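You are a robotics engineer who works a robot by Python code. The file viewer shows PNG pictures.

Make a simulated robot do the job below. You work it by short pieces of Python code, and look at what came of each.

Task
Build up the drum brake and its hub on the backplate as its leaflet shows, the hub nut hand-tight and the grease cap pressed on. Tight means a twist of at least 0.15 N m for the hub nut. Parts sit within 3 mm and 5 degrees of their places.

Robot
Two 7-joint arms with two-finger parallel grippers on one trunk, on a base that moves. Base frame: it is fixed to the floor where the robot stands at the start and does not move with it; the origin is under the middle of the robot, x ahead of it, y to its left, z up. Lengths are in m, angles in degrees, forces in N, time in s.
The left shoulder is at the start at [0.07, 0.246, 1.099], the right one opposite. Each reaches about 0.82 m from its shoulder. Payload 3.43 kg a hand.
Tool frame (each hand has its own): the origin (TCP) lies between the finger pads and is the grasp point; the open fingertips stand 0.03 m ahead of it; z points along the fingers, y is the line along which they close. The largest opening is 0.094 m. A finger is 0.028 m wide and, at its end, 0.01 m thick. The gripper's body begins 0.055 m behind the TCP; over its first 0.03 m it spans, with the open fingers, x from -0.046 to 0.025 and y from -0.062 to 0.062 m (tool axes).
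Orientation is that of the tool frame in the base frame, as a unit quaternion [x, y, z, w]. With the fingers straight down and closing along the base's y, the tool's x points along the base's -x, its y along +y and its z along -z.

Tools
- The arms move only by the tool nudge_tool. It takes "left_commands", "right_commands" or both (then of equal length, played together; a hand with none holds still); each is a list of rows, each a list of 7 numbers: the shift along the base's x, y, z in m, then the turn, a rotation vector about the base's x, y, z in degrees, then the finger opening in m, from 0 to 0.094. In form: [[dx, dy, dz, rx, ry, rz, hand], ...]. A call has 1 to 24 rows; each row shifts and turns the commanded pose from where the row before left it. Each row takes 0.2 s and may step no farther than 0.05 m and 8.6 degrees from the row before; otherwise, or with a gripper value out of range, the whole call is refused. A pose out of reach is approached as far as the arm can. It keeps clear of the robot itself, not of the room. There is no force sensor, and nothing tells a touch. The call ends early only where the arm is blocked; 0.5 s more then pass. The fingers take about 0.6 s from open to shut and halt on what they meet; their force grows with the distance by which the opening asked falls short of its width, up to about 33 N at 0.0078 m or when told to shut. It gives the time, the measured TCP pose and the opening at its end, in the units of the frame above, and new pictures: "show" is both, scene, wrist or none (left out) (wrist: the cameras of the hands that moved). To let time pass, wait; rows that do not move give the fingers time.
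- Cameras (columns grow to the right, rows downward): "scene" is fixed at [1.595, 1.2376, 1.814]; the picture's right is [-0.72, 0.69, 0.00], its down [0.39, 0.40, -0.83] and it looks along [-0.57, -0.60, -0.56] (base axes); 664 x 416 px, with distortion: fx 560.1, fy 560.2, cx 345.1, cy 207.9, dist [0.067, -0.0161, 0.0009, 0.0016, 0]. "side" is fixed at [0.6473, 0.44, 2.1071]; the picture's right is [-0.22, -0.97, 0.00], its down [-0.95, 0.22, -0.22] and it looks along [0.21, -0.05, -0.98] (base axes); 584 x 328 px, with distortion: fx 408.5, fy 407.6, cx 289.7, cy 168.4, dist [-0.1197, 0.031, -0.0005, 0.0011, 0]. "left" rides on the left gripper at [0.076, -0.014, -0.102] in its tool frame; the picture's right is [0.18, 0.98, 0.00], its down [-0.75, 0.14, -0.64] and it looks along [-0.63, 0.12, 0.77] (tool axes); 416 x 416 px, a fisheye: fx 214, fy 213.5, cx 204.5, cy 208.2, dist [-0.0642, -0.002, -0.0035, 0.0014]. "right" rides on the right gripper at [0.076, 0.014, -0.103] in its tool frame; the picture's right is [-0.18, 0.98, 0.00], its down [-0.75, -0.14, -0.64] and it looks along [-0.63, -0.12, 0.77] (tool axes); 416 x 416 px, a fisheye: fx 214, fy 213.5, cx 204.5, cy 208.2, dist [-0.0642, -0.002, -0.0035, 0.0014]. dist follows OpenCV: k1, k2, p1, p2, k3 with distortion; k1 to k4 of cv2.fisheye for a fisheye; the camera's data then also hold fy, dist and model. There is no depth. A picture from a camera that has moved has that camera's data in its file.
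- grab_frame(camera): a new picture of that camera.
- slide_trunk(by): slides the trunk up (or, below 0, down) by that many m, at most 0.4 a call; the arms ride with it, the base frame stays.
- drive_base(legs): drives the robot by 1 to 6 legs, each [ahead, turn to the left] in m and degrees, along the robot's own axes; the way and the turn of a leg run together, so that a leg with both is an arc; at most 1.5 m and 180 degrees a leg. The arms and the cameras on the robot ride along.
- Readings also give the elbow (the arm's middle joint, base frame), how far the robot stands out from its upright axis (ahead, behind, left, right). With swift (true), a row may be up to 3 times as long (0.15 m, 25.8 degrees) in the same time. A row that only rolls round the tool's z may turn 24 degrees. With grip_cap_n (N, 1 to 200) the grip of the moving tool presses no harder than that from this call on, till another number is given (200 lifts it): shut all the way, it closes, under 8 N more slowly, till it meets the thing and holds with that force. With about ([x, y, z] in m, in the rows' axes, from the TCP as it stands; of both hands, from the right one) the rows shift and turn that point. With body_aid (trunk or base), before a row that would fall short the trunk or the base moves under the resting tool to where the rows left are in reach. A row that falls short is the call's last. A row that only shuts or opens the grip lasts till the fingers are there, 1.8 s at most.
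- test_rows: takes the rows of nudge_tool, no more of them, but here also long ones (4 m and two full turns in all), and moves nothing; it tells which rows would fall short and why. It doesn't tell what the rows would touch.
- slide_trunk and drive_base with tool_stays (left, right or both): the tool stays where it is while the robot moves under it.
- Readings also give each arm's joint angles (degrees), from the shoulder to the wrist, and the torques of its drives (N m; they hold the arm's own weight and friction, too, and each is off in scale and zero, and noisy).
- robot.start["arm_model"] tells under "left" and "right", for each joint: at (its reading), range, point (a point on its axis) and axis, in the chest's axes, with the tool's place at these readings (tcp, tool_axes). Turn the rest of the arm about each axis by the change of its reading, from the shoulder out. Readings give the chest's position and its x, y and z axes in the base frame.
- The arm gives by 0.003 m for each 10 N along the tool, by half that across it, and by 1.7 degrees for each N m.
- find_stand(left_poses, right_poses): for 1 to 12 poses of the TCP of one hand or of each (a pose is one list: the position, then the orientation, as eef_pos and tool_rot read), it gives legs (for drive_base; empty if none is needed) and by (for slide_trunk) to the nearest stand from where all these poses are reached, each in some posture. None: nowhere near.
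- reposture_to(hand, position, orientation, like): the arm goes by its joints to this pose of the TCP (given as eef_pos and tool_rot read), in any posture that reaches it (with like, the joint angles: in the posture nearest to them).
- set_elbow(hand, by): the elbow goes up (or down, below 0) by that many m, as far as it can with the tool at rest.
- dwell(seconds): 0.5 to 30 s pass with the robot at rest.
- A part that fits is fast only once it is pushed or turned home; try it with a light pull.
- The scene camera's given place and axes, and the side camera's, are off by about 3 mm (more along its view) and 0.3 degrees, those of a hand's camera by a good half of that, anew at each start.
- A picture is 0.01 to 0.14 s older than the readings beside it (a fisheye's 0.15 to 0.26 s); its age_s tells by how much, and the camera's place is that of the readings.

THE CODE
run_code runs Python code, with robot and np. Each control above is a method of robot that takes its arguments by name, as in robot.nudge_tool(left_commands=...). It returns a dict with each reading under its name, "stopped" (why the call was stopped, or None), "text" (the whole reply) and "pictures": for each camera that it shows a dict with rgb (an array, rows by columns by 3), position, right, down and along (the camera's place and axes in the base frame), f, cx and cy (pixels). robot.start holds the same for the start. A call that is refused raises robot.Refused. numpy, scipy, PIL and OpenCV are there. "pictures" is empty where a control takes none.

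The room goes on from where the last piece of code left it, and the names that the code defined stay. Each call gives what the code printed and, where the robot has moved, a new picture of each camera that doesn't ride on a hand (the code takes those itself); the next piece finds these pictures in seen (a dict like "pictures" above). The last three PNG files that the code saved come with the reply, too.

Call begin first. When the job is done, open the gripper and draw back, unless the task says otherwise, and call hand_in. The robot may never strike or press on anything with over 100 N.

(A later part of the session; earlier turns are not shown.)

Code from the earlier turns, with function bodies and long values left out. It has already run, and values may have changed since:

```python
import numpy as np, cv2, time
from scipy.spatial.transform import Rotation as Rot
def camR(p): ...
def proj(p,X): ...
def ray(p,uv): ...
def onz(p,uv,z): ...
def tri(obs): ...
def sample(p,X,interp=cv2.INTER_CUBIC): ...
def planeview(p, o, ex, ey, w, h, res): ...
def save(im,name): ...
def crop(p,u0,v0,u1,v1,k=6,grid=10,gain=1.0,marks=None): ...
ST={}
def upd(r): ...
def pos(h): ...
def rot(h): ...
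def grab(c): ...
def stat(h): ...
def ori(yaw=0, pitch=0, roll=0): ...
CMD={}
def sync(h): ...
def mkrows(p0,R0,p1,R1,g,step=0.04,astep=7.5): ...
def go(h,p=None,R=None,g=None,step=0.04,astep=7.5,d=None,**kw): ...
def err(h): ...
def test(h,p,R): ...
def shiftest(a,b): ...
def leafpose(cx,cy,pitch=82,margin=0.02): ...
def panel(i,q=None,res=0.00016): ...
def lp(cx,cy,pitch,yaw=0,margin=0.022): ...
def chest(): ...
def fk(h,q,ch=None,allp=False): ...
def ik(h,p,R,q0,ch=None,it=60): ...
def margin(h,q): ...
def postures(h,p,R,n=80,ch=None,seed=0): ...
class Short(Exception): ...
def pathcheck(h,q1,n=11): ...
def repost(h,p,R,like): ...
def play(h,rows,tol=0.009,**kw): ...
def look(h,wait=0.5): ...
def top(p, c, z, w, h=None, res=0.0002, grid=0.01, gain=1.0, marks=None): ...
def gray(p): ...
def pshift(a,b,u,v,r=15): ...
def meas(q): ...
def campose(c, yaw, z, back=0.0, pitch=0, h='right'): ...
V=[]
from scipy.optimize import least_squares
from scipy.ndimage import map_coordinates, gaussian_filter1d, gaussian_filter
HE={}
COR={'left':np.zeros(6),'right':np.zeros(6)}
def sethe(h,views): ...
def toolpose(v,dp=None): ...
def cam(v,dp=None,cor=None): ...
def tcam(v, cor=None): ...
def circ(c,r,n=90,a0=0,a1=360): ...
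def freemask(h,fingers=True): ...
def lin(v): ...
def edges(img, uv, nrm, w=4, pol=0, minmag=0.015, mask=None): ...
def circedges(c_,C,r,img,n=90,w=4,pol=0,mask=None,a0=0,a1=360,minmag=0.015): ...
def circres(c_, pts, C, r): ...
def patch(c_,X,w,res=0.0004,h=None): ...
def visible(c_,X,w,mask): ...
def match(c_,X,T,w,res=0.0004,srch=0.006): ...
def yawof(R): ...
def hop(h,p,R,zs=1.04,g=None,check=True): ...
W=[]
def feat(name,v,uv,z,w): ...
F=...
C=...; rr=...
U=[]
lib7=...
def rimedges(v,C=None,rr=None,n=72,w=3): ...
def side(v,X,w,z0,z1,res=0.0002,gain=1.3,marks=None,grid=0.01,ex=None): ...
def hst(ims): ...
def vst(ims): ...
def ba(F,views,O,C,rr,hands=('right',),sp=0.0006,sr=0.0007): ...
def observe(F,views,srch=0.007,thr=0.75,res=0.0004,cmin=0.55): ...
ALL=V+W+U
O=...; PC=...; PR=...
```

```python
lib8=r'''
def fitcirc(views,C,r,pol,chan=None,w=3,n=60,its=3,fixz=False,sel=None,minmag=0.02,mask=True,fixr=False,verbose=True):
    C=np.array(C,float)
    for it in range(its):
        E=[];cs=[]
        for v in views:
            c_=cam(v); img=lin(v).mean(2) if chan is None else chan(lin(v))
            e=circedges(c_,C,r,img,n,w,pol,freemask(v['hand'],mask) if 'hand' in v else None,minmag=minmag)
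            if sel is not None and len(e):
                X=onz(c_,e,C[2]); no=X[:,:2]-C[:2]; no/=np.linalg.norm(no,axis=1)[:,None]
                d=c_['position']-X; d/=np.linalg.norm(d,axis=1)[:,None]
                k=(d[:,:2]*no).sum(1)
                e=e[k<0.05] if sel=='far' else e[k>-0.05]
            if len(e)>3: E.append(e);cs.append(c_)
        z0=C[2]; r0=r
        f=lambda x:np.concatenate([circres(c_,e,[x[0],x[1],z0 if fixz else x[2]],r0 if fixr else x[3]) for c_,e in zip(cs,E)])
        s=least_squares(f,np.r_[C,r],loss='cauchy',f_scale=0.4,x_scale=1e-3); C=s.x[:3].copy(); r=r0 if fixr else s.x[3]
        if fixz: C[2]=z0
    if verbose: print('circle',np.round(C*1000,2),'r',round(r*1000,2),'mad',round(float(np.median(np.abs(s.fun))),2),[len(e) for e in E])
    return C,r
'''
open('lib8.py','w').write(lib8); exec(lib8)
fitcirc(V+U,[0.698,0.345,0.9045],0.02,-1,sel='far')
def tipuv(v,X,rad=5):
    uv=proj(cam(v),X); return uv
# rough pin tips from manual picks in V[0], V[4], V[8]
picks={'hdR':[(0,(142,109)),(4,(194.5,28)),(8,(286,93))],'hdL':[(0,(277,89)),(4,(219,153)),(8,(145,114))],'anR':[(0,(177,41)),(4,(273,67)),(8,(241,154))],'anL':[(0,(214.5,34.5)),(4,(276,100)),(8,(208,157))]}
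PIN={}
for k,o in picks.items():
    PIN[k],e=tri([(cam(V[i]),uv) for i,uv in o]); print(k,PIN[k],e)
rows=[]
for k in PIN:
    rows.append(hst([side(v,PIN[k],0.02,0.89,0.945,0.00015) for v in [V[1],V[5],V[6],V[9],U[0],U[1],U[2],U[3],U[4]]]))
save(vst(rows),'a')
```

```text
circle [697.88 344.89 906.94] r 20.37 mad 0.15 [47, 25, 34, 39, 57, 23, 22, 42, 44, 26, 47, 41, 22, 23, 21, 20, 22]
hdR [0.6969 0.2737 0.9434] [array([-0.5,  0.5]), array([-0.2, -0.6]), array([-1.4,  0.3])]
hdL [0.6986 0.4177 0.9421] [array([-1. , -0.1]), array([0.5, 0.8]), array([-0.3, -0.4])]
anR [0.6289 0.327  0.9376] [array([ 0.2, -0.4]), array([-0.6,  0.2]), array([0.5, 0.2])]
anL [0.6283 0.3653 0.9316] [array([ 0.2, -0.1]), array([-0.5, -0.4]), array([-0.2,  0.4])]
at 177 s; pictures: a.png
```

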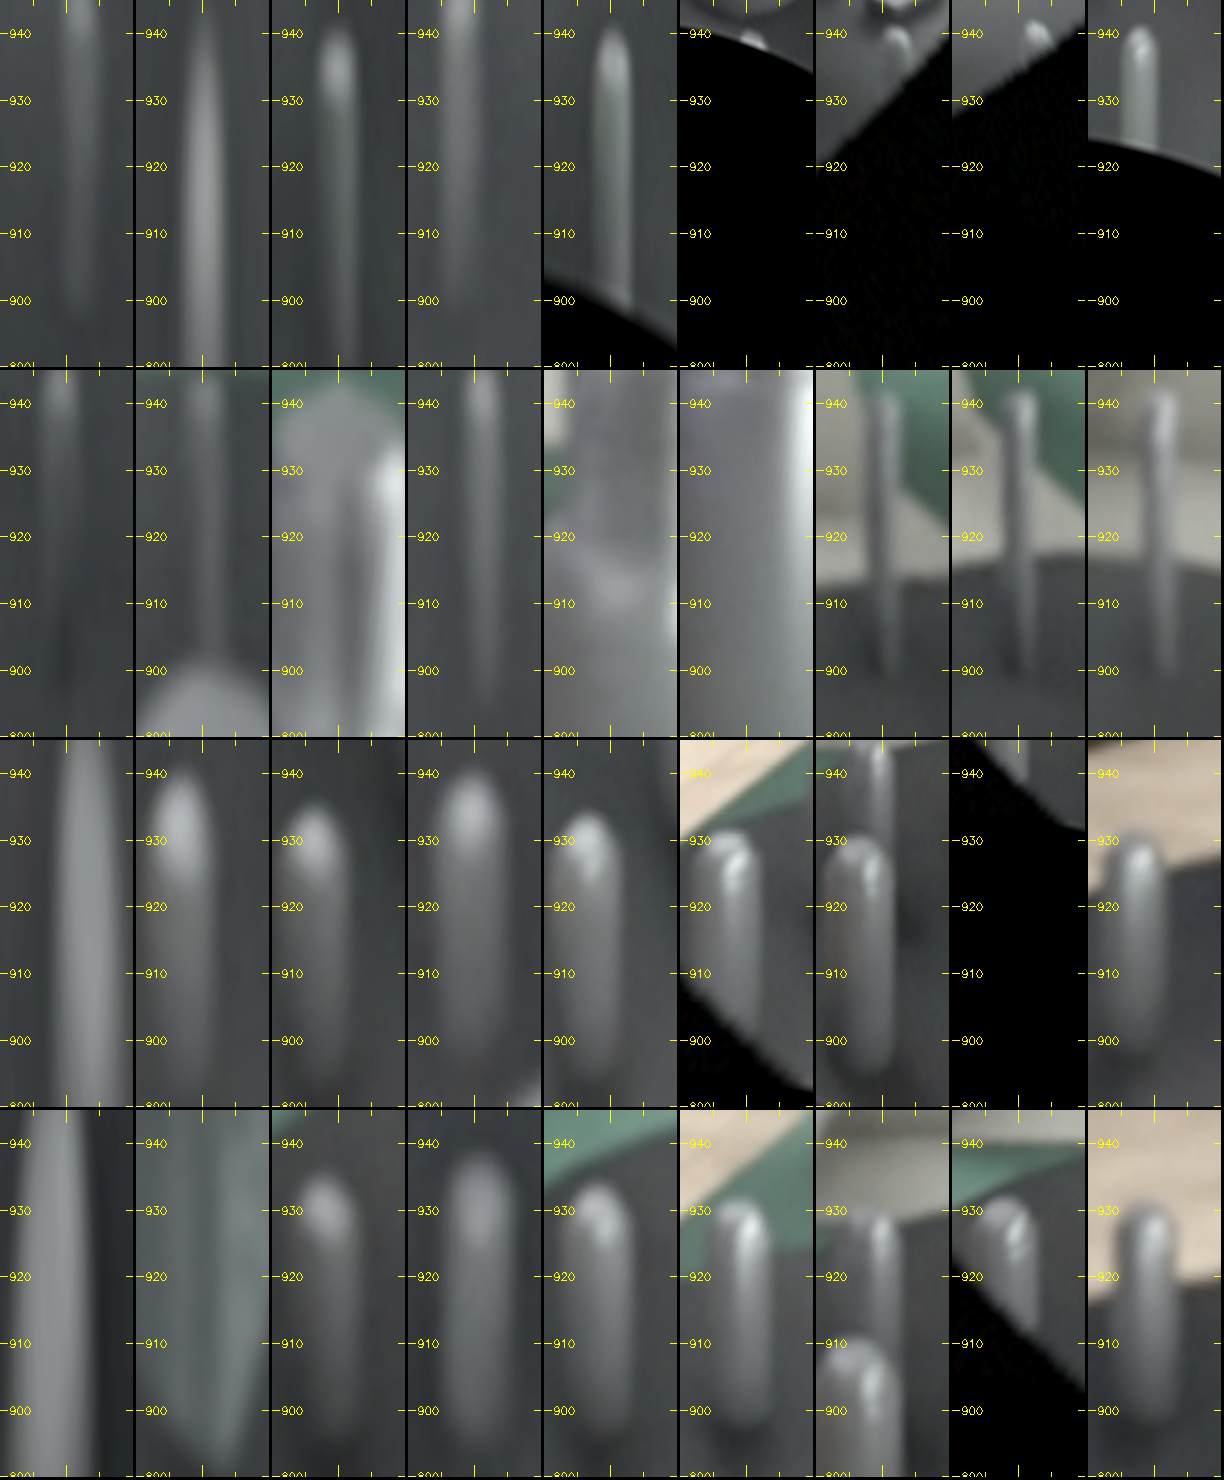

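```python
lib9=r'''
def pinfit(views,X,r,z0,z1,its=3,w=0.003,verbose=True,minel=0.0):
    X=np.array(X[:2],float)
    for it in range(its):
        A=[];b=[];wt=[];ws=[]
        for v in views:
            c_=cam(v); d=X-c_['position'][:2]; dist=np.linalg.norm(d)
            if dist<0.04: continue
            d/=dist; ex=np.array([d[1],-d[0],0]); Xc=np.array([X[0],X[1],(z0+z1)/2])
            if 'hand' in v and not visible(c_,Xc,2*r+0.008,freemask(v['hand'])): continue
            res=0.0001; im=planeview(c_,Xc,ex,[0,0,-1],2*(r+w+0.002),z1-z0,res).astype(float).mean(0)
            a=(np.arange(len(im))-(len(im)-1)/2)*res
            G=np.linalg.norm(gaussian_filter1d(im,3,axis=0,order=1),axis=1)
            L=np.where(np.abs(a+r)<w)[0];Rr=np.where(np.abs(a-r)<w)[0]
            L=L[a[L]<0];Rr=Rr[a[Rr]>0]
            l=a[L[G[L].argmax()]];rr_=a[Rr[G[Rr].argmax()]]
            A.append(ex[:2]);b.append((l+rr_)/2);ws.append(rr_-l);wt.append(0.15/np.linalg.norm(Xc-c_['position']))
        A=np.array(A);b=np.array(b);wt=np.array(wt)
        s=least_squares(lambda x:(A@x-b)*wt*1000,[0,0],loss='cauchy',f_scale=0.3,x_scale=1e-3); X=X+s.x; w=0.0015
    if verbose: print('pin',np.round(X*1000,2),'res',np.round(s.fun,1),'dia',np.round(np.median(ws)*1000,2))
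    return X
'''
open('lib9.py','w').write(lib9); exec(lib9)
for k,r,z in [('hdR',0.0025,(0.922,0.934)),('hdL',0.0025,(0.922,0.934)),('anR',0.005,(0.912,0.922)),('anL',0.005,(0.912,0.922))]:
    PIN[k][:2]=pinfit(V+U,PIN[k],r,*z)
print(pinfit(V+U,PC,0.012,0.93,0.955), pinfit(V+U,PC,0.007,0.975,0.988))
for k in PIN: print(k,PIN[k][:2]-[0.6979,0.3449])
save(hst([top(cam(v),(0.7677,0.3437),0.9046,0.06,res=0.00012,gain=1.3) for v in (V[0],W[6],V[9])]),'a')
```

```text
pin [696.83 270.67] res [-0.1  0.  -0.   0.1 -0.   0.   0.2  0.2 -0.2 -0. ] dia 5.15
pin [699.21 419.56] res [ 0.1 -0.1  0.1  0.2  0.1 -0.3 -0.7 -0.   0.5  0.1  0.1  0.1 -0.3 -0.1 -0.   0.5 -0.2] dia 5.1
pin [625.52 325.72] res [ 0.3  0.1 -0.  -0.   0.1  0.   0.  -0.2 -0.1  0.1  0.1 -0.1] dia 9.85
pin [628.24 364.48] res [ 0.4  0.1 -0.1 -0.1 -0.3 -0.6  0.3  0.9 -0.2 -0.2  0.3] dia 9.5
pin [697.75 344.85] res [-0.1  0.4  0.5  0.1  0.1  0.1  0.4 -0.1 -0.  -0.7  0.  -0.  -0. ] dia 24.4
pin [697.89 344.91] res [-0.2  1.2 -0.1  0.2  0.  -1.1 -0.7 -0.  -0.1 -0.2  0.8  0.8  0.1] dia 15.5
[0.6978 0.3448] [0.6979 0.3449]
hdR [-0.0011 -0.0742]
hdL [0.0013 0.0747]
anR [-0.0724 -0.0192]
anL [-0.0697  0.0196]
at 177 s; pictures: a.png
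```

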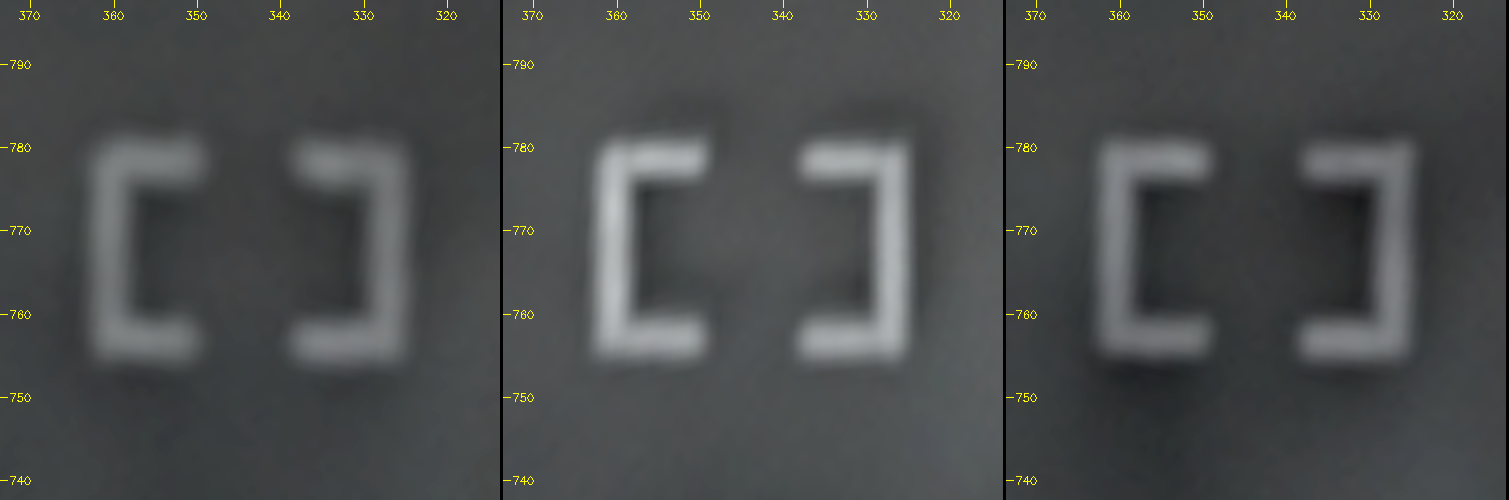

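```python
lib10=r'''
def leafdist(X):
    X=np.atleast_2d(X); o=np.array([0.667,0.765,0.975]); ux=np.array([0,1,0.]);uy=np.array([0.506,0,0.862]);n=np.array([-0.862,0,0.506])
    d=X-o; a=np.maximum(np.abs(d@ux)-0.215,0); b=np.maximum(np.abs(d@uy)-0.155,0)
    return np.sqrt(a*a+b*b+(d@n)**2)
def armpts(h,q):
    Pp,T,pts,_=fk(h,q,None,True); off=np.array([0.008,0,-0.002])
    chain=[pts[1],pts[2],pts[3],pts[4],pts[5],pts[6],Pp-T[:,2]*0.06]
    return np.vstack([np.linspace(a,b,8) for a,b in zip(chain[:-1],chain[1:])])+off,Pp+off+T@[0.076,0,-0.102]
def clear(h='left',q=None):
    A,c=armpts(h,ST[h+'_joint angles'] if q is None else q)
    return round(float(leafdist(A).min()),3),round(float(leafdist(c)[0]),3)
def goc(h,p,R=None,g=None,seg=0.08,aseg=25,minc=0.085):
    # segmented move with clearance watch
    c=CMD[h]; p0=c['p'].copy();R0=c['R']; R=R0 if R is None else R; p=np.asarray(p,float)
    rv=(R*R0.inv()).as_rotvec(degrees=True); n=int(max(1,np.ceil(np.linalg.norm(p-p0)/seg),np.ceil(np.linalg.norm(rv)/aseg)))
    for i in range(1,n+1):
        pi=p0+(p-p0)*i/n; Ri=Rot.from_rotvec(rv*i/n,degrees=True)*R0
        q,ok=ik(h,pi-np.array([0.008,0,-0.002]),Ri,ST[h+'_joint angles']); cl=clear(h,q)
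        if cl[0]<minc or cl[1]<0.05: print('CLEARANCE',cl,pi,ST[h+'_elbow']); raise Short()
        go(h,pi,Ri,g)
'''
open('lib10.py','w').write(lib10); exec(lib10)
go('right',[0.72,0.22,1.08],ori(90,20)); go('right',[0.74,0.0,1.10],ori(60,0)); stat('right')
VL=[]
goc('left',[0.74,0.40,1.20],ori(-30)); print(clear(),ST['left_elbow'])
for yaw,z,back,pitch in [(0,1.06,0.03,0),(30,1.05,0.07,0),(-45,1.05,0.04,0),(-90,1.05,0.03,0),(-90,1.05,0.09,0),(-135,1.05,0.05,0),(-180,1.05,0.05,0)]:
    p,R=campose(PC,yaw,z,back,pitch,'left')
    t=test('left',p,R)
    if 'every' not in t: print(yaw,t); continue
    goc('left',p,R); VL.append(look('left')); print(yaw,p,err('left')[0],VL[-1]['J'],ST['left_elbow'],clear())
```

```text
right [0.7414 0.0009 1.1014] rv [ 0.   0.1 59.9] grip 0.0939 J [125.0, 79.7, 68.4, 116.9, -36.3, -122.7, 19.4] stopped None
(0.213, 0.236) [0.5793, 0.6937, 1.4049]
0 [0.7436 0.3588 1.06  ] [-2.19  1.42 -0.2 ] [133.5, 12.7, 55.4, 105.2, -29.3, -74.2, 89.9] [0.6153, 0.6378, 1.3839] (0.191, 0.213)
30 [0.6958 0.3599 1.05  ] [-1.48  1.79  0.1 ] [143.0, 9.1, 50.9, 115.0, -25.4, -63.3, 117.4] [0.5806, 0.6212, 1.417] (0.193, 0.256)
-45 [0.7329 0.3292 1.05  ] [-0.54 -1.03 -1.5 ] [122.9, 12.3, 65.4, 102.6, -36.6, -82.1, 56.3] [0.6409, 0.6312, 1.3455] (0.206, 0.185)
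-90 [0.7116 0.2988 1.05  ] [ 0.51 -1.08 -0.1 ] [114.1, 10.3, 75.4, 101.5, -41.1, -91.2, 22.8] [0.6582, 0.6228, 1.3097] (0.195, 0.184)
-90 [0.7116 0.3588 1.05  ] [ 0.11 -1.08 -0.1 ] [115.0, 21.8, 73.8, 111.3, -43.2, -91.2, 21.1] [0.6489, 0.6818, 1.3097] (0.181, 0.13)
-135 [0.6891 0.3165 1.05  ] [ 0.1  0.  -2.8] [106.7, 16.0, 82.3, 109.1, -45.5, -98.6, -13.7] [0.6649, 0.6539, 1.278] (0.169, 0.185)
-180 [0.6716 0.3308 1.05  ] [ 1.21 -0.08 -0.3 ] [99.7, 19.5, 89.3, 114.3, -46.3, -107.5, -50.7] [0.6675, 0.666, 1.2413] (0.147, 0.222)
at 207 s; pictures: scene, side
```

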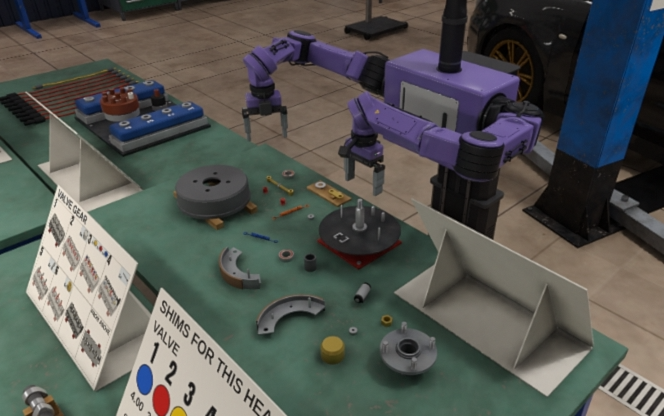

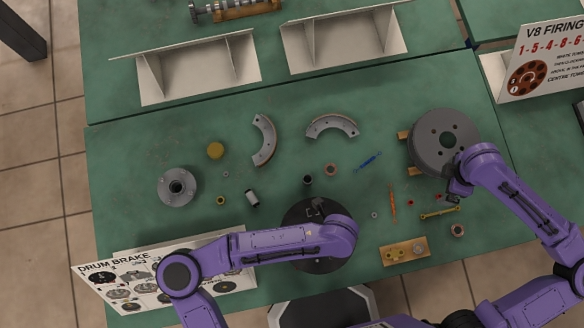

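```python
UL=[]
for p,yaw,pit in [((0.70,0.345,1.05),-135,30),((0.69,0.335,1.04),-130,55),((0.70,0.33,1.05),-80,40),((0.65,0.33,1.03),-80,35)]:
    R=ori(yaw,pit); t=test('left',p,R)
    if 'every' not in t: print(p,yaw,t); continue
    goc('left',p,R); UL.append(look('left')); print(err('left')[0],UL[-1]['J'],ST['left_elbow'],clear())
goc('left',[0.72,0.36,1.08],ori(-45))
goc('left',[0.86,0.45,1.06],ori(-20))
WL=[]
for c,yaw,z,back,pit in [((0.86,0.51),-20,0.95,0.02,0),((0.86,0.51),-70,0.95,0.05,0),((0.90,0.59),0,1.0,0.04,0),((0.95,0.47),-20,1.02,0.04,20)]:
    p,R=campose(c,yaw,z,back,pit,'left')
    t=test('left',p,R)
    if 'every' not in t: print(c,yaw,t); continue
    goc('left',p,R); WL.append(look('left')); print(yaw,p,err('left')[0],WL[-1]['J'],ST['left_elbow'],clear())
save(vst([hst([v['rgb'][:270] for v in UL]),hst([v['rgb'][:270] for v in WL])]),'a')
```

```text
[0.2 0.1 0.4] [92.0, 32.2, 91.0, 107.1, -34.2, -91.7, -35.6] [0.6526, 0.7274, 1.203] (0.104, 0.129)
CLEARANCE (0.071, 0.128) [0.695 0.34  1.045] [0.6526, 0.7274, 1.203]
Traceback (most recent call last):
  File "code28", line 6, in <module>
    goc('left',p,R); UL.append(look('left')); print(err('left')[0],UL[-1]['J'],ST['left_elbow'],clear())
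    ~~~^^^^^^^^^^^^
Short
at 211 s; pictures: scene, side
```

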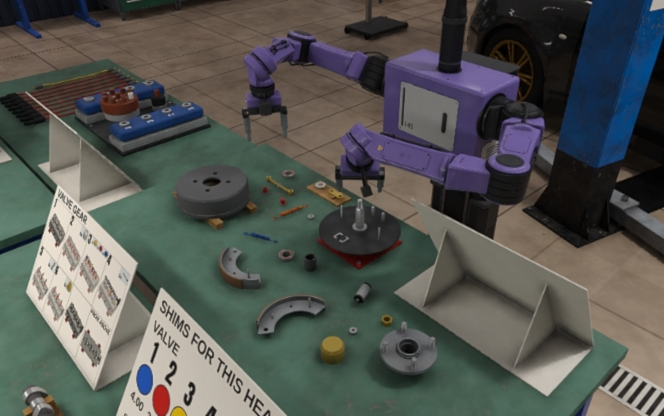

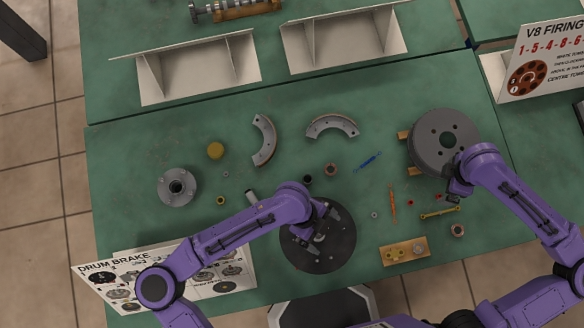

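```python
r=upd(robot.set_elbow(hand='left',by=0.10)); stat('left'); print(ST['left_elbow'],clear(),err('left'))
for p,yaw,pit in [((0.70,0.33,1.05),-80,40),((0.65,0.33,1.03),-80,35)]:
    R=ori(yaw,pit); t=test('left',p,R)
    if 'every' not in t: print(p,yaw,t); continue
    goc('left',p,R); UL.append(look('left')); print(err('left')[0],UL[-1]['J'],ST['left_elbow'],clear())
goc('left',[0.72,0.36,1.08],ori(-45))
goc('left',[0.86,0.45,1.06],ori(-20))
WL=[]
for c,yaw,z,back,pit in [((0.86,0.51),-20,0.95,0.02,0),((0.86,0.51),-70,0.95,0.05,0),((0.90,0.59),0,1.0,0.04,0),((0.95,0.47),-20,1.02,0.04,20)]:
    p,R=campose(c,yaw,z,back,pit,'left')
    t=test('left',p,R)
    if 'every' not in t: print(c,yaw,t); continue
    goc('left',p,R); WL.append(look('left')); print(yaw,p,err('left')[0],WL[-1]['J'],ST['left_elbow'],clear())
save(vst([hst([v['rgb'][:270] for v in UL]),hst([v['rgb'][:270] for v in WL])]),'a')
```

```text
left [0.7001 0.3449 1.0505] rv [ -35.   -14.6 -131.4] grip 0.0942 J [115.0, 28.2, 66.4, 107.2, -20.9, -73.7, -54.3] stopped None
[0.6398, 0.7128, 1.2962] (0.142, 0.129) (array([ 0.1, -0.1,  0.5]), array([ 0.01, -0.15, -0.18]))
[-0.3  0.6 -0.2] [139.0, 26.7, 44.7, 129.0, -43.0, -15.9, -14.1] [0.5833, 0.7107, 1.3848] (0.148, 0.107)
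[-0.4 -0.5  1.5] [148.0, 16.6, 42.0, 136.6, -42.9, -7.6, -8.5] [0.5599, 0.6631, 1.4264] (0.179, 0.13)
-20 [0.9174 0.504  0.95  ] [ 0.49 -1.4   0.9 ] [120.8, 3.7, 21.0, 72.9, -8.4, -61.7, 20.8] [0.6536, 0.606, 1.3241] (0.137, 0.117)
-70 [0.882  0.4904 0.95  ] [ 0.15 -0.86  0.4 ] [122.0, 11.1, 30.1, 83.5, -24.6, -60.6, -17.0] [0.6485, 0.6364, 1.3296] (0.119, 0.124)
0 [0.936 0.604 1.   ] [-0.6 -1.1  1.3] [125.9, 11.7, 14.1, 70.6, -2.5, -68.5, 29.4] [0.6418, 0.6495, 1.3444] (0.171, 0.114)
-20 [1.0174 0.4604 1.02  ] [1.49 0.54 0.4 ] [118.3, 0.7, 24.3, 56.9, -10.8, -53.2, 16.7] [0.6614, 0.5897, 1.3132] (0.174, 0.181)
at 239 s; pictures: scene, side, a.png
```

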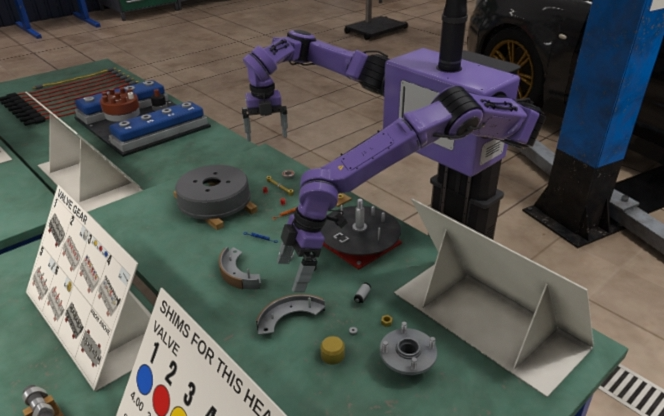

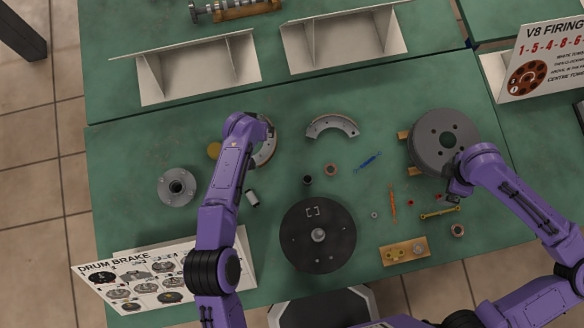

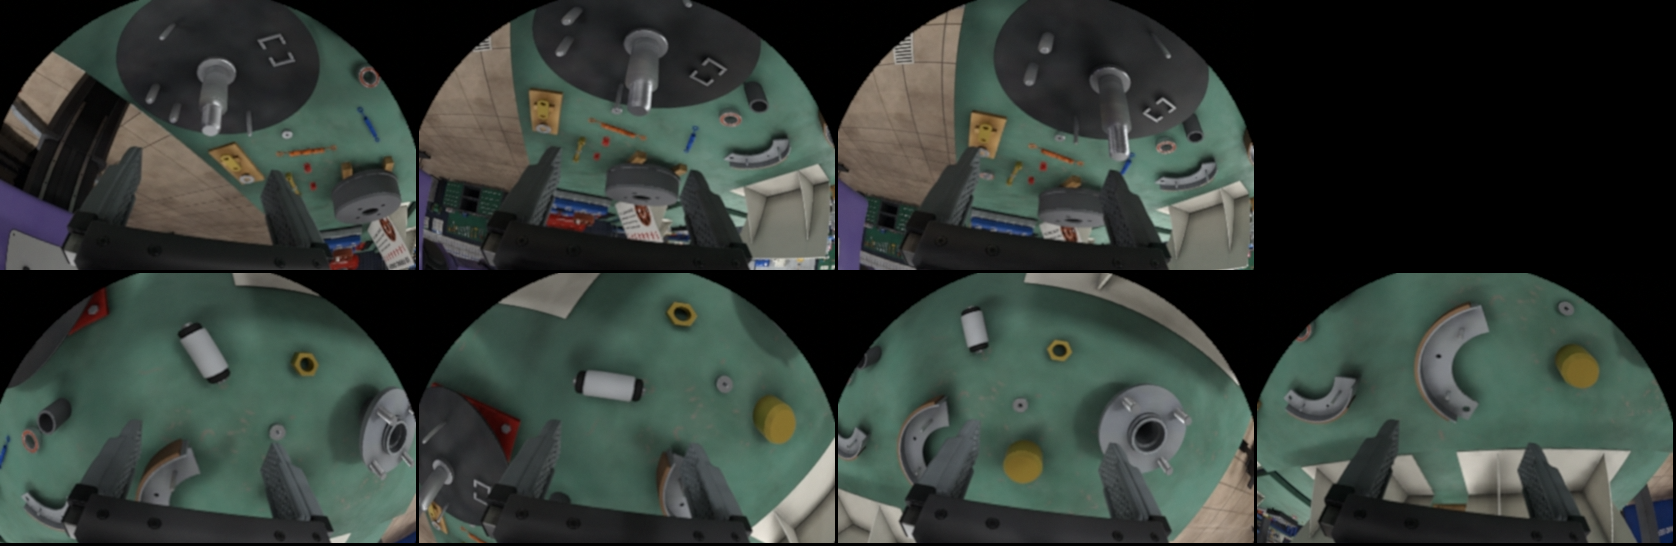

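```python
F+= [feat('cupL',WL[1],(305,111),0.858,0.026),feat('nut',WL[1],(263,41),0.862,0.034)]
F[-1]['cmin']=0.8
for f in F[:5]+F[-2:-1]: f['cmin']=0.6
ALL=V+W+U+VL+UL+WL
for it in range(2):
    O=observe(F,ALL); PC,PR=ba(F,ALL,O,PC,PR,hands=('right','left'))
for k,f in enumerate(F): print(f['name'],f['X'],sum(o[1]==k for o in O),end='; ')
print([np.round(v['dp'][:3]*1000,1) for v in VL+UL+WL],np.std([proj(cam(ALL[o[0]]),F[o[1]]['X'])-o[2] for o in O]))
for k,r,z in [('hdR',0.0025,(0.922,0.934)),('hdL',0.0025,(0.922,0.934)),('anR',0.005,(0.912,0.922)),('anL',0.005,(0.912,0.922))]:
    PIN[k][:2]=pinfit(V+U+VL+UL,PIN[k],r,*z)
SP=pinfit(V+U+VL+UL,PC,0.012,0.93,0.955)
save(hst([top(cam(v),(0.855,0.505),0.868,0.09,res=0.0002,gain=1.3) for v in (WL[0],WL[1],WL[2])]),'a')
```

```text
cor [ 2.0324  0.0688 -0.4065  0.2339 -1.6613  1.7502  1.1647 -1.514  -2.5517 -2.3154 -1.9828 -1.9252] sd [0.3169 0.2611 0.4091 0.705  0.9715 0.7461 0.4169 0.3159 0.4462 0.8021 1.2842 0.957 ] C [0.6976 0.3448 0.8991 0.1136] [0.1597 0.1596 0.3957 0.152 ] rms 0.5541447313928258 102
cor [ 2.0251  0.0687 -0.4223  0.233  -1.6443  1.7238  1.099  -1.5236 -2.5894 -2.3138 -1.8088 -1.9416] sd [0.3169 0.2612 0.409  0.7047 0.9716 0.7462 0.416  0.3157 0.446  0.802  1.2813 0.9583] C [0.6976 0.3448 0.8991 0.1136] [0.1596 0.1595 0.3952 0.1519] rms 0.5387488322497632 102
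cupR [0.7184 0.1575 0.8585] 8; bear1 [0.8882 0.2546 0.8623] 11; bear2 [ 0.6122 -0.0812  0.8614] 2; washer [0.5899 0.0562 0.866 ] 1; anchor [0.5911 0.1302 0.8681] 2; pocket [0.7677 0.3436 0.9046] 26; blue1 [0.9051 0.0878 0.852 ] 8; blue2 [0.8664 0.1793 0.8514] 11; or1 [0.6849 0.1007 0.8523] 9; or2 [0.8    0.084  0.8521] 2; bar1 [ 0.678  -0.1022  0.8628] 3; bar2 [0.6786 0.0132 0.8646] 2; barM [ 0.6779 -0.0443  0.8614] 9; cupL [0.948  0.5761 0.858 ] 5; nut [0.8705 0.6081 0.8629] 3; [array([ 0.2, -0.6, -0.4]), array([-0.3, -0.1, -0.3]), array([0.6, 0.2, 1. ]), array([-0. , -0. ,  0.5]), array([-0.4, -0.2, -0. ]), array([0.3, 0.3, 1.1]), array([-0.8,  0. , -0. ]), array([ 0. ,  0. , -0.6]), array([ 0.2, -0.1, -0.1]), array([-0.1,  0.3, -0.4]), array([-0.2,  0.1, -0. ]), array([ 0. , -0.1,  0. ]), array([ 0.1,  0.1, -0.1]), array([0., 0., 0.])] 0.1418527068687961
pin [696.92 270.64] res [-0.2 -0.  -0.1  0.  -0.1 -0.5  0.1  0.1 -0.2 -0.  -0.1  0.4 -0.1 -0.   0.2  0.3  0.1 -0.3 -0.1  0.5] dia 5.2
pin [699.08 419.05] res [ 0.1  0.1  0.2  0.2  0.  -0.4 -0.7 -0.2  0.3 -0.2  0.1  0.1 -0.4 -0.3 -0.1  0.5  0.   0.  -0.  -0.1 -0.1  0.2  0.1  0.3] dia 5.15
pin [625.51 325.65] res [ 0.4  0.1 -0.1 -0.1  0.1 -0.   0.  -0.2 -0.2  0.1  0.1 -0.1  0.2  0.1  0.1 -0.   0.1 -0.1 -0.1  0. ] dia 10.05
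pin [626.13 365.6 ] res [-0.   0.1  0.2 -0.1 -0.   0.1 -0.3 -0.1  0.1 -0.7  0.2  0.4 -0.6 -0.1  0.2  0.   0.1  0.  -0.1 -0.1  0.1] dia 9.9
pin [697.68 344.6 ] res [-0.1  0.5  0.7  0.1  0.  -0.   0.3  0.  -0.1 -0.8  0.1 -0.  -0.2  0.  -0.4 -0.1  0.1  0.5 -0.  -0.   0. ] dia 24.5
at 239 s; pictures: a.png
```

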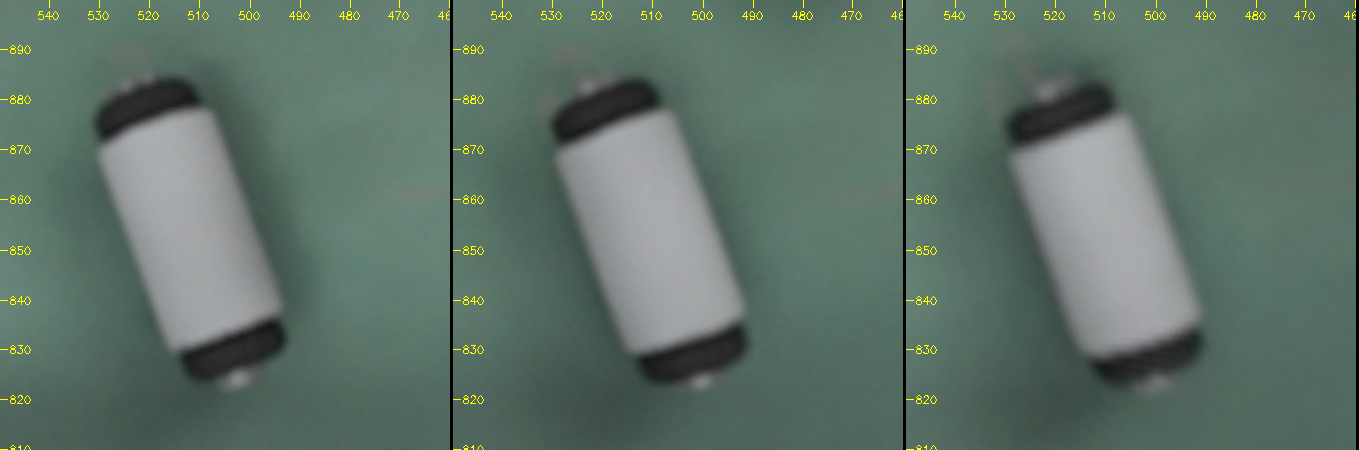

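```python
PC=np.array([0.6977,0.3448,0.8991]); PYAW=-0.87
def plate(x,y,z=0.0):
    return np.array([0.6978,0.34475,0.8991])+Rot.from_euler('z',PYAW,degrees=True).apply([x,y,z])
def fingermarks(v):
    g=v['grip']/2
    return proj(tcam(v),[[sx*0.014,sy*(g+t),z] for sx in(-1,1) for sy in(-1,1) for t,z in((0,0.03),(0.01,0.03),(0,0.015),(0,0),(0,-0.015),(0,-0.03))])
save(vst([crop(W[2],70,130,350,260,5,20,1.5,fingermarks(W[2])),crop(WL[3],60,130,340,260,5,20,1.5,fingermarks(WL[3]))]),'a')
# cylinder axis
def cylfit(views,c,ang,r,half,its=4):
    c=np.array(c,float)
    for it in range(its):
        A=[];b=[];ds=[]
        ax=np.array([np.cos(ang),np.sin(ang),0]); ay=np.array([-np.sin(ang),np.cos(ang),0])
        for v in views:
            c_=cam(v)
            for s in(-half,half):
                X=c+ax*s; d=X-c_['position']; n=np.cross(d,ax); n/=np.linalg.norm(n)
                im=planeview(c_,X,n,ax,2*r+0.012,0.008,0.0001).astype(float).mean(0); a=(np.arange(len(im))-(len(im)-1)/2)*0.0001
                G=np.linalg.norm(gaussian_filter1d(im,3,axis=0,order=1),axis=1); l=a[a<0][G[a<0].argmax()]; rr_=a[a>0][G[a>0].argmax()]
                A.append([n@ay,n[2],s*(n@ay)]);b.append((l+rr_)/2);ds.append(rr_-l)
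        x,res,_,_=np.linalg.lstsq(np.array(A),np.array(b),rcond=None); c=c+ay*x[0]+[0,0,x[1]]; ang+=x[2]
    print(c,np.degrees(ang),np.round(np.array(ds)*1000,1),np.round((np.array(A)@x-b)*1000,2)); return c,ang
WC,WA=cylfit(WL[:3]+[W[5],V[3]],[0.8535,0.512,0.874],np.radians(19.3),0.012,0.014)
```

```text
[0.8536 0.5117 0.871 ] 20.25107595072553 [23.8 23.8 23.8 23.7 23.8 23.4 23.7 23.2 23.9 23.6] [ 0.33  0.26  0.03 -0.09 -0.07 -0.24 -0.12  0.15 -0.23 -0.04]
at 239 s; pictures: a.png
```

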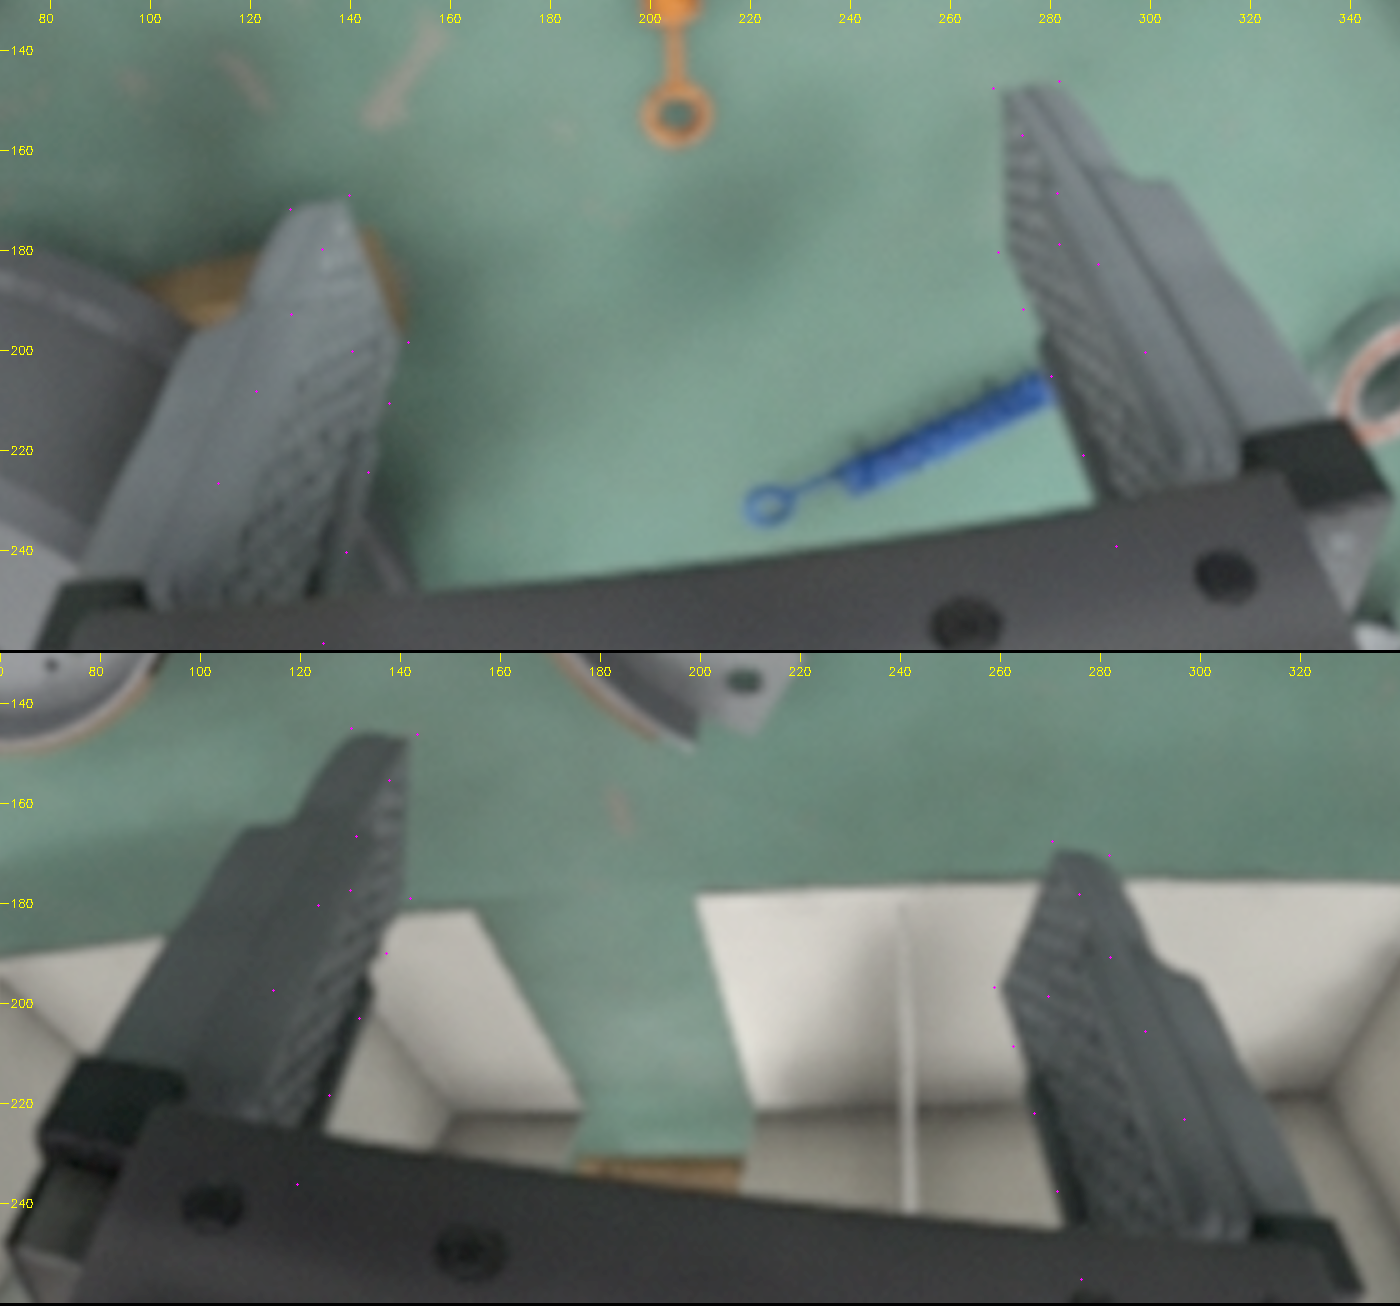

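```python
lib11=r'''
def reach(h,p,R=None,g=None,tol=0.0009,its=3,step=0.04,verbose=True):
    p=np.asarray(p,float); c=CMD[h]
    go(h,c['p']+(p-pos(h)) if np.linalg.norm(p-pos(h))<0.03 else p,R,g,step=step)
    for i in range(its):
        e=p-pos(h)
        if np.linalg.norm(e)<tol: break
        go(h,d=e*0.85)
    if verbose: print(h,'at',pos(h),'err',np.round((pos(h)-p)*1000,1),'grip',ST[h+'_grip_width'])
def grip(h,g,cap=None,wait=0):
    kw={} if cap is None else {'grip_cap_n':cap}
    play(h,[[0,0,0,0,0,0,g]]*(1+wait),tol=0.02,**kw); 
    return ST[h+'_grip_width']
def intool(v,X):
    p,Rt=toolpose(v); return (np.asarray(X)-p)@Rt
def toolview(v,z,c=(0,0),w=0.08,h=None,res=0.0002,gain=1.3,marks=None,grid=0.01):
    # plane at tool z, seen from above: up = tool -x, left = tool +y ; labels are -x and y
    t=tcam(v); M=np.diag([-1,1,-1.]); q=dict(t); q['position']=M@t['position']
    for k in('right','down','along'): q[k]=M@t[k]
    mk=None if marks is None else [(-m[0],)+tuple(m[1:]) for m in marks]
    return top(q,(-c[0],c[1]),-z,w,h,res,grid,gain,mk)
def fcam(v):
    # camera in the 'hand-level' frame: X forward (= -tool x), Y = tool y, Z up (= -tool z)
    t=tcam(v); M=np.diag([-1,1,-1.]); q=dict(t); q['position']=M@t['position']
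    for k in('right','down','along'): q[k]=M@t[k]
    return q
def dump():
    import pickle
    pickle.dump(dict(COR=COR,HE=HE,CMD=CMD),open('state.pkl','wb'))
'''
open('lib11.py','w').write(lib11); exec(lib11)
R=ori(20.25)
goc('left',[0.90,0.50,1.0],R,0.05); goc('left',[0.8536,0.5117,0.95],R); print(clear(),ST['left_elbow'])
goc('left',[0.8536,0.5117,0.915],R); reach('left',[0.8536,0.5117,0.915]); print(clear())
v=look('left')
save(top(cam(v),WC,WC[2],0.1,res=0.0002,gain=1.3,marks=[WC[:2],pos('left')[:2]]),'a')
```

```text
(0.106, 0.088) [0.6237, 0.5866, 1.3734]
left at [0.8533 0.5112 0.9156] err [-0.3 -0.5  0.6] grip 0.0503
(0.089, 0.101)
at 244 s; pictures: scene, side, a.png
```

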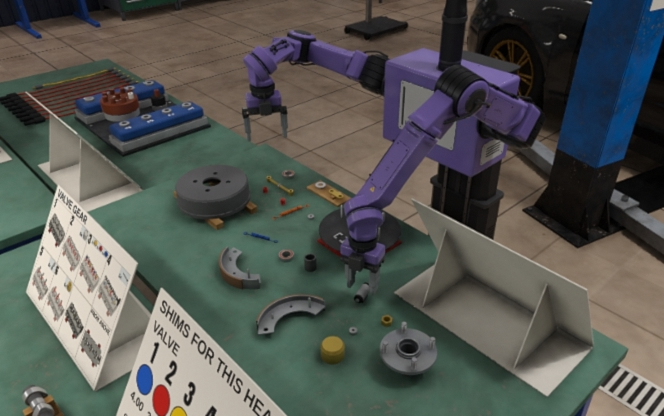

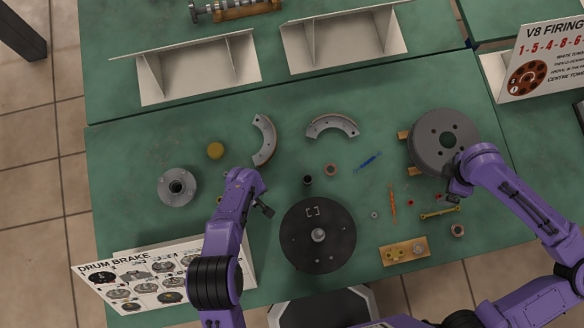

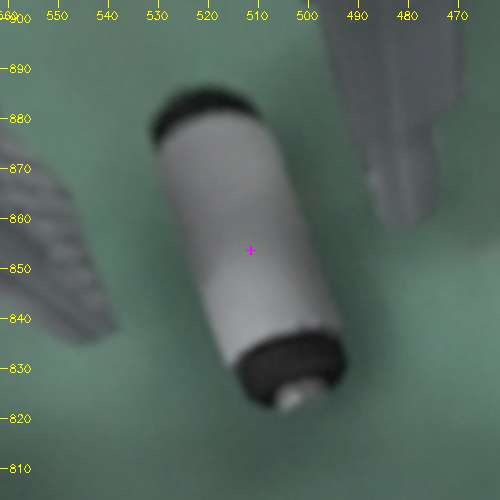

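```python
reach('left',[0.8536,0.5117,0.891]); print(clear())
v0=look('left')
print(grip('left',0.0,cap=25)); v1=look('left'); print(pos('left'),v1['grip'])
go('left',d=[0,0,0.04]); v2=look('left'); print(v2['grip'])
zt=v1['tcp'][2]-WC[2]; print(zt)
save(hst([toolview(v,zt,w=0.09,marks=[(0,0)]) for v in (v0,v1,v2)]),'a')
```

```text
left at [0.8515 0.5116 0.8916] err [-2.1 -0.1  0.6] grip 0.0503
(0.077, 0.11)
0.0234
[0.8522 0.5138 0.8912] 0.0234
0.0234
0.02020114797579098
at 251 s; pictures: scene, side, a.png
```

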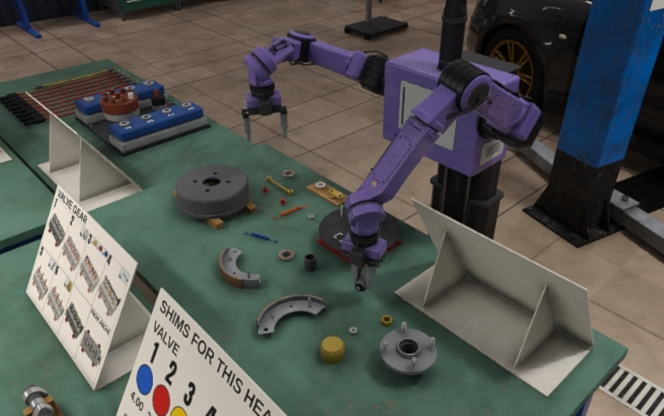

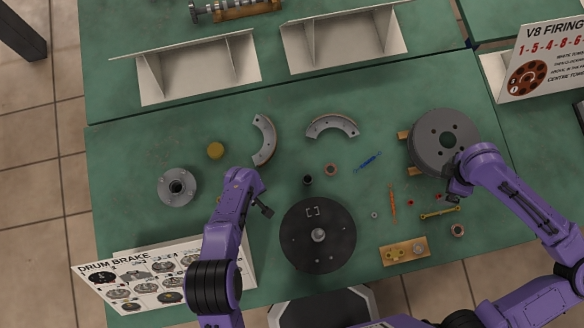

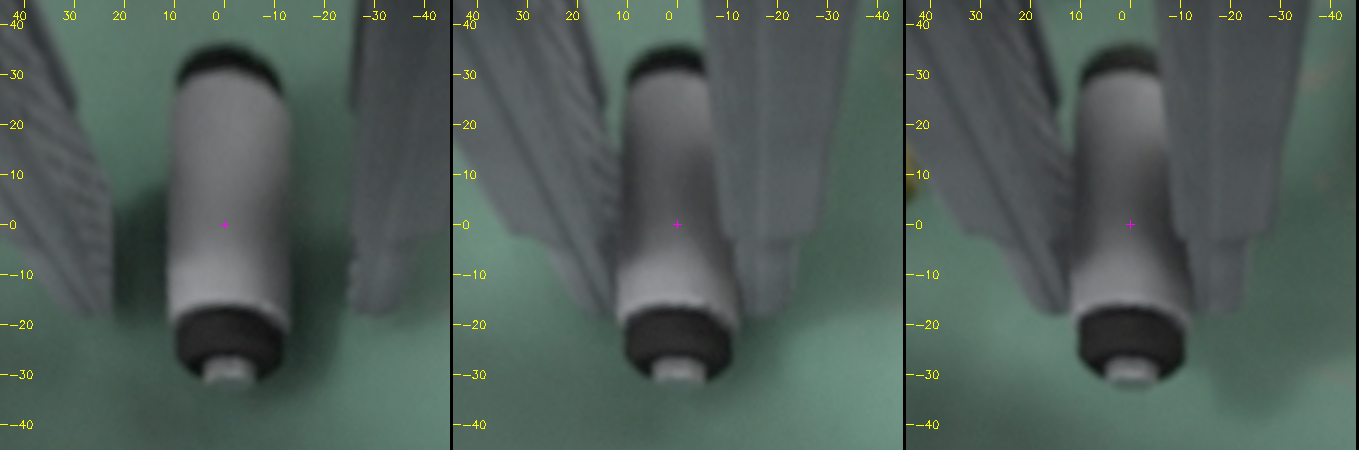

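```python
lib12=r'''
def obspose(h,X,yaw,el,d,off=22,dyaw=0):
    f=np.array([np.cos(np.radians(yaw)),np.sin(np.radians(yaw)),0]); e=np.radians(el)
    c=np.asarray(X)-d*np.cos(e)*f+[0,0,d*np.sin(e)]
    R=ori(yaw+dyaw,90-el-off)
    return c-R.apply(HE[h][1]),R
def localize(v,sp=0.0007,sr=0.0006,verbose=True,extra=None,its=2):
    v['dp']=np.zeros(6)
    for it in range(its):
        E=rimedges(v,n=180,w=3 if it==0 else 2)
        O=[]
        for f in (extra or []):
            c_=cam(v); res=0.0004; n=int(round(f['w']/res))
            if not visible(c_,f['X'],f['w']*0.8,freemask(v['hand'])): continue
            T=patch(cam(f['ref']),f['X'],n*res,res); uv,s=match(c_,f['X'],T,f['w'],res,0.004)
            if uv is not None and s>0.85: O.append((f['X'],uv))
        def fun(x):
            c_=cam(v,x); r=[x/np.array([sp]*3+[sr]*3)]
            if len(E): r.append(circres(c_,E,PC,PR)/0.6)
            for X,uv in O: r.append((proj(c_,X)-uv)/0.25)
            return np.concatenate(r)
        s=least_squares(fun,v['dp'],loss='cauchy',f_scale=1.0,x_scale=1e-3); v['dp']=s.x
    sd_=np.sqrt(np.diag(np.linalg.pinv(s.jac.T@s.jac)))
    if verbose: print('loc',v['hand'],np.round(s.x[:3]*1000,2),'sd',np.round(sd_[:3]*1000,2),'n',len(E),len(O),'mad',np.round(np.median(np.abs(s.fun[6:]))*0.6,2) if len(E) else None)
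    return toolpose(v)
'''
open('lib12.py','w').write(lib12); exec(lib12)
POCK=plate(0.07,0); print(POCK)
goc('left',[0.85,0.47,0.99]); 
goc('left',[0.80,0.37,0.99],ori(-90.87)); print(clear(),ST['left_elbow'])
p,R=obspose('right',[POCK[0],POCK[1],0.92],55,20,0.23); print(p,test('right',p,R))
```

```text
[0.7678 0.3437 0.8991]
(0.173, 0.119) [0.6306, 0.5983, 1.3623]
[0.7281 0.263  0.9865] every row is in reach
at 258 s; pictures: scene, side
```

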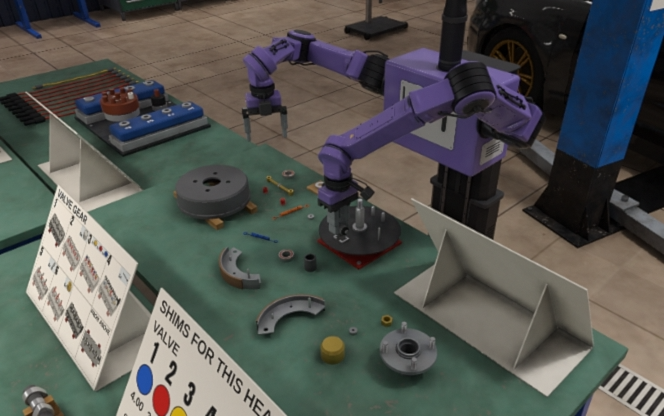

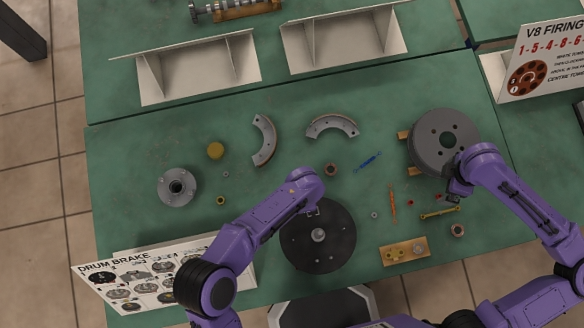

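```python
p,R=obspose('right',[POCK[0],POCK[1],0.92],65,20,0.24,off=18); print(p,test('right',p,R))
go('right',[0.70,0.12,1.07],ori(65,30)); go('right',p,R); stat('right')
seat=0.8991+(0.871-0.850)+0.0202
T=np.array([POCK[0],POCK[1]+0.0012,seat+0.014])
goc('left',[T[0],T[1],0.99]); reach('left',T)
vl=look('left'); vr=look('right',0)
print(localize(vl)[0]); localize(vr)
save(hst([crop(vl,110,60,290,240,4,20,1.4),crop(vr,130,50,280,170,6,20,1.4)]),'a')
```

```text
[0.739  0.2493 0.9988] every row is in reach
right [0.7409 0.248  1.0001] rv [ 29.3 -45.7  60.4] grip 0.0939 J [103.3, 71.8, 60.6, 134.7, -87.5, -27.5, 1.6] stopped None
left at [0.7685 0.3452 0.954 ] err [ 0.7  0.3 -0.3] grip 0.0234
loc left [ 0.05  0.01 -0.07] sd [0.13 0.13 0.2 ] n 100 0 mad 0.14
[0.7686 0.3452 0.9537]
loc right [-0.27 -0.03 -0.36] sd [0.26 0.49 0.17] n 82 0 mad 0.1
at 265 s; pictures: scene, side, a.png
```

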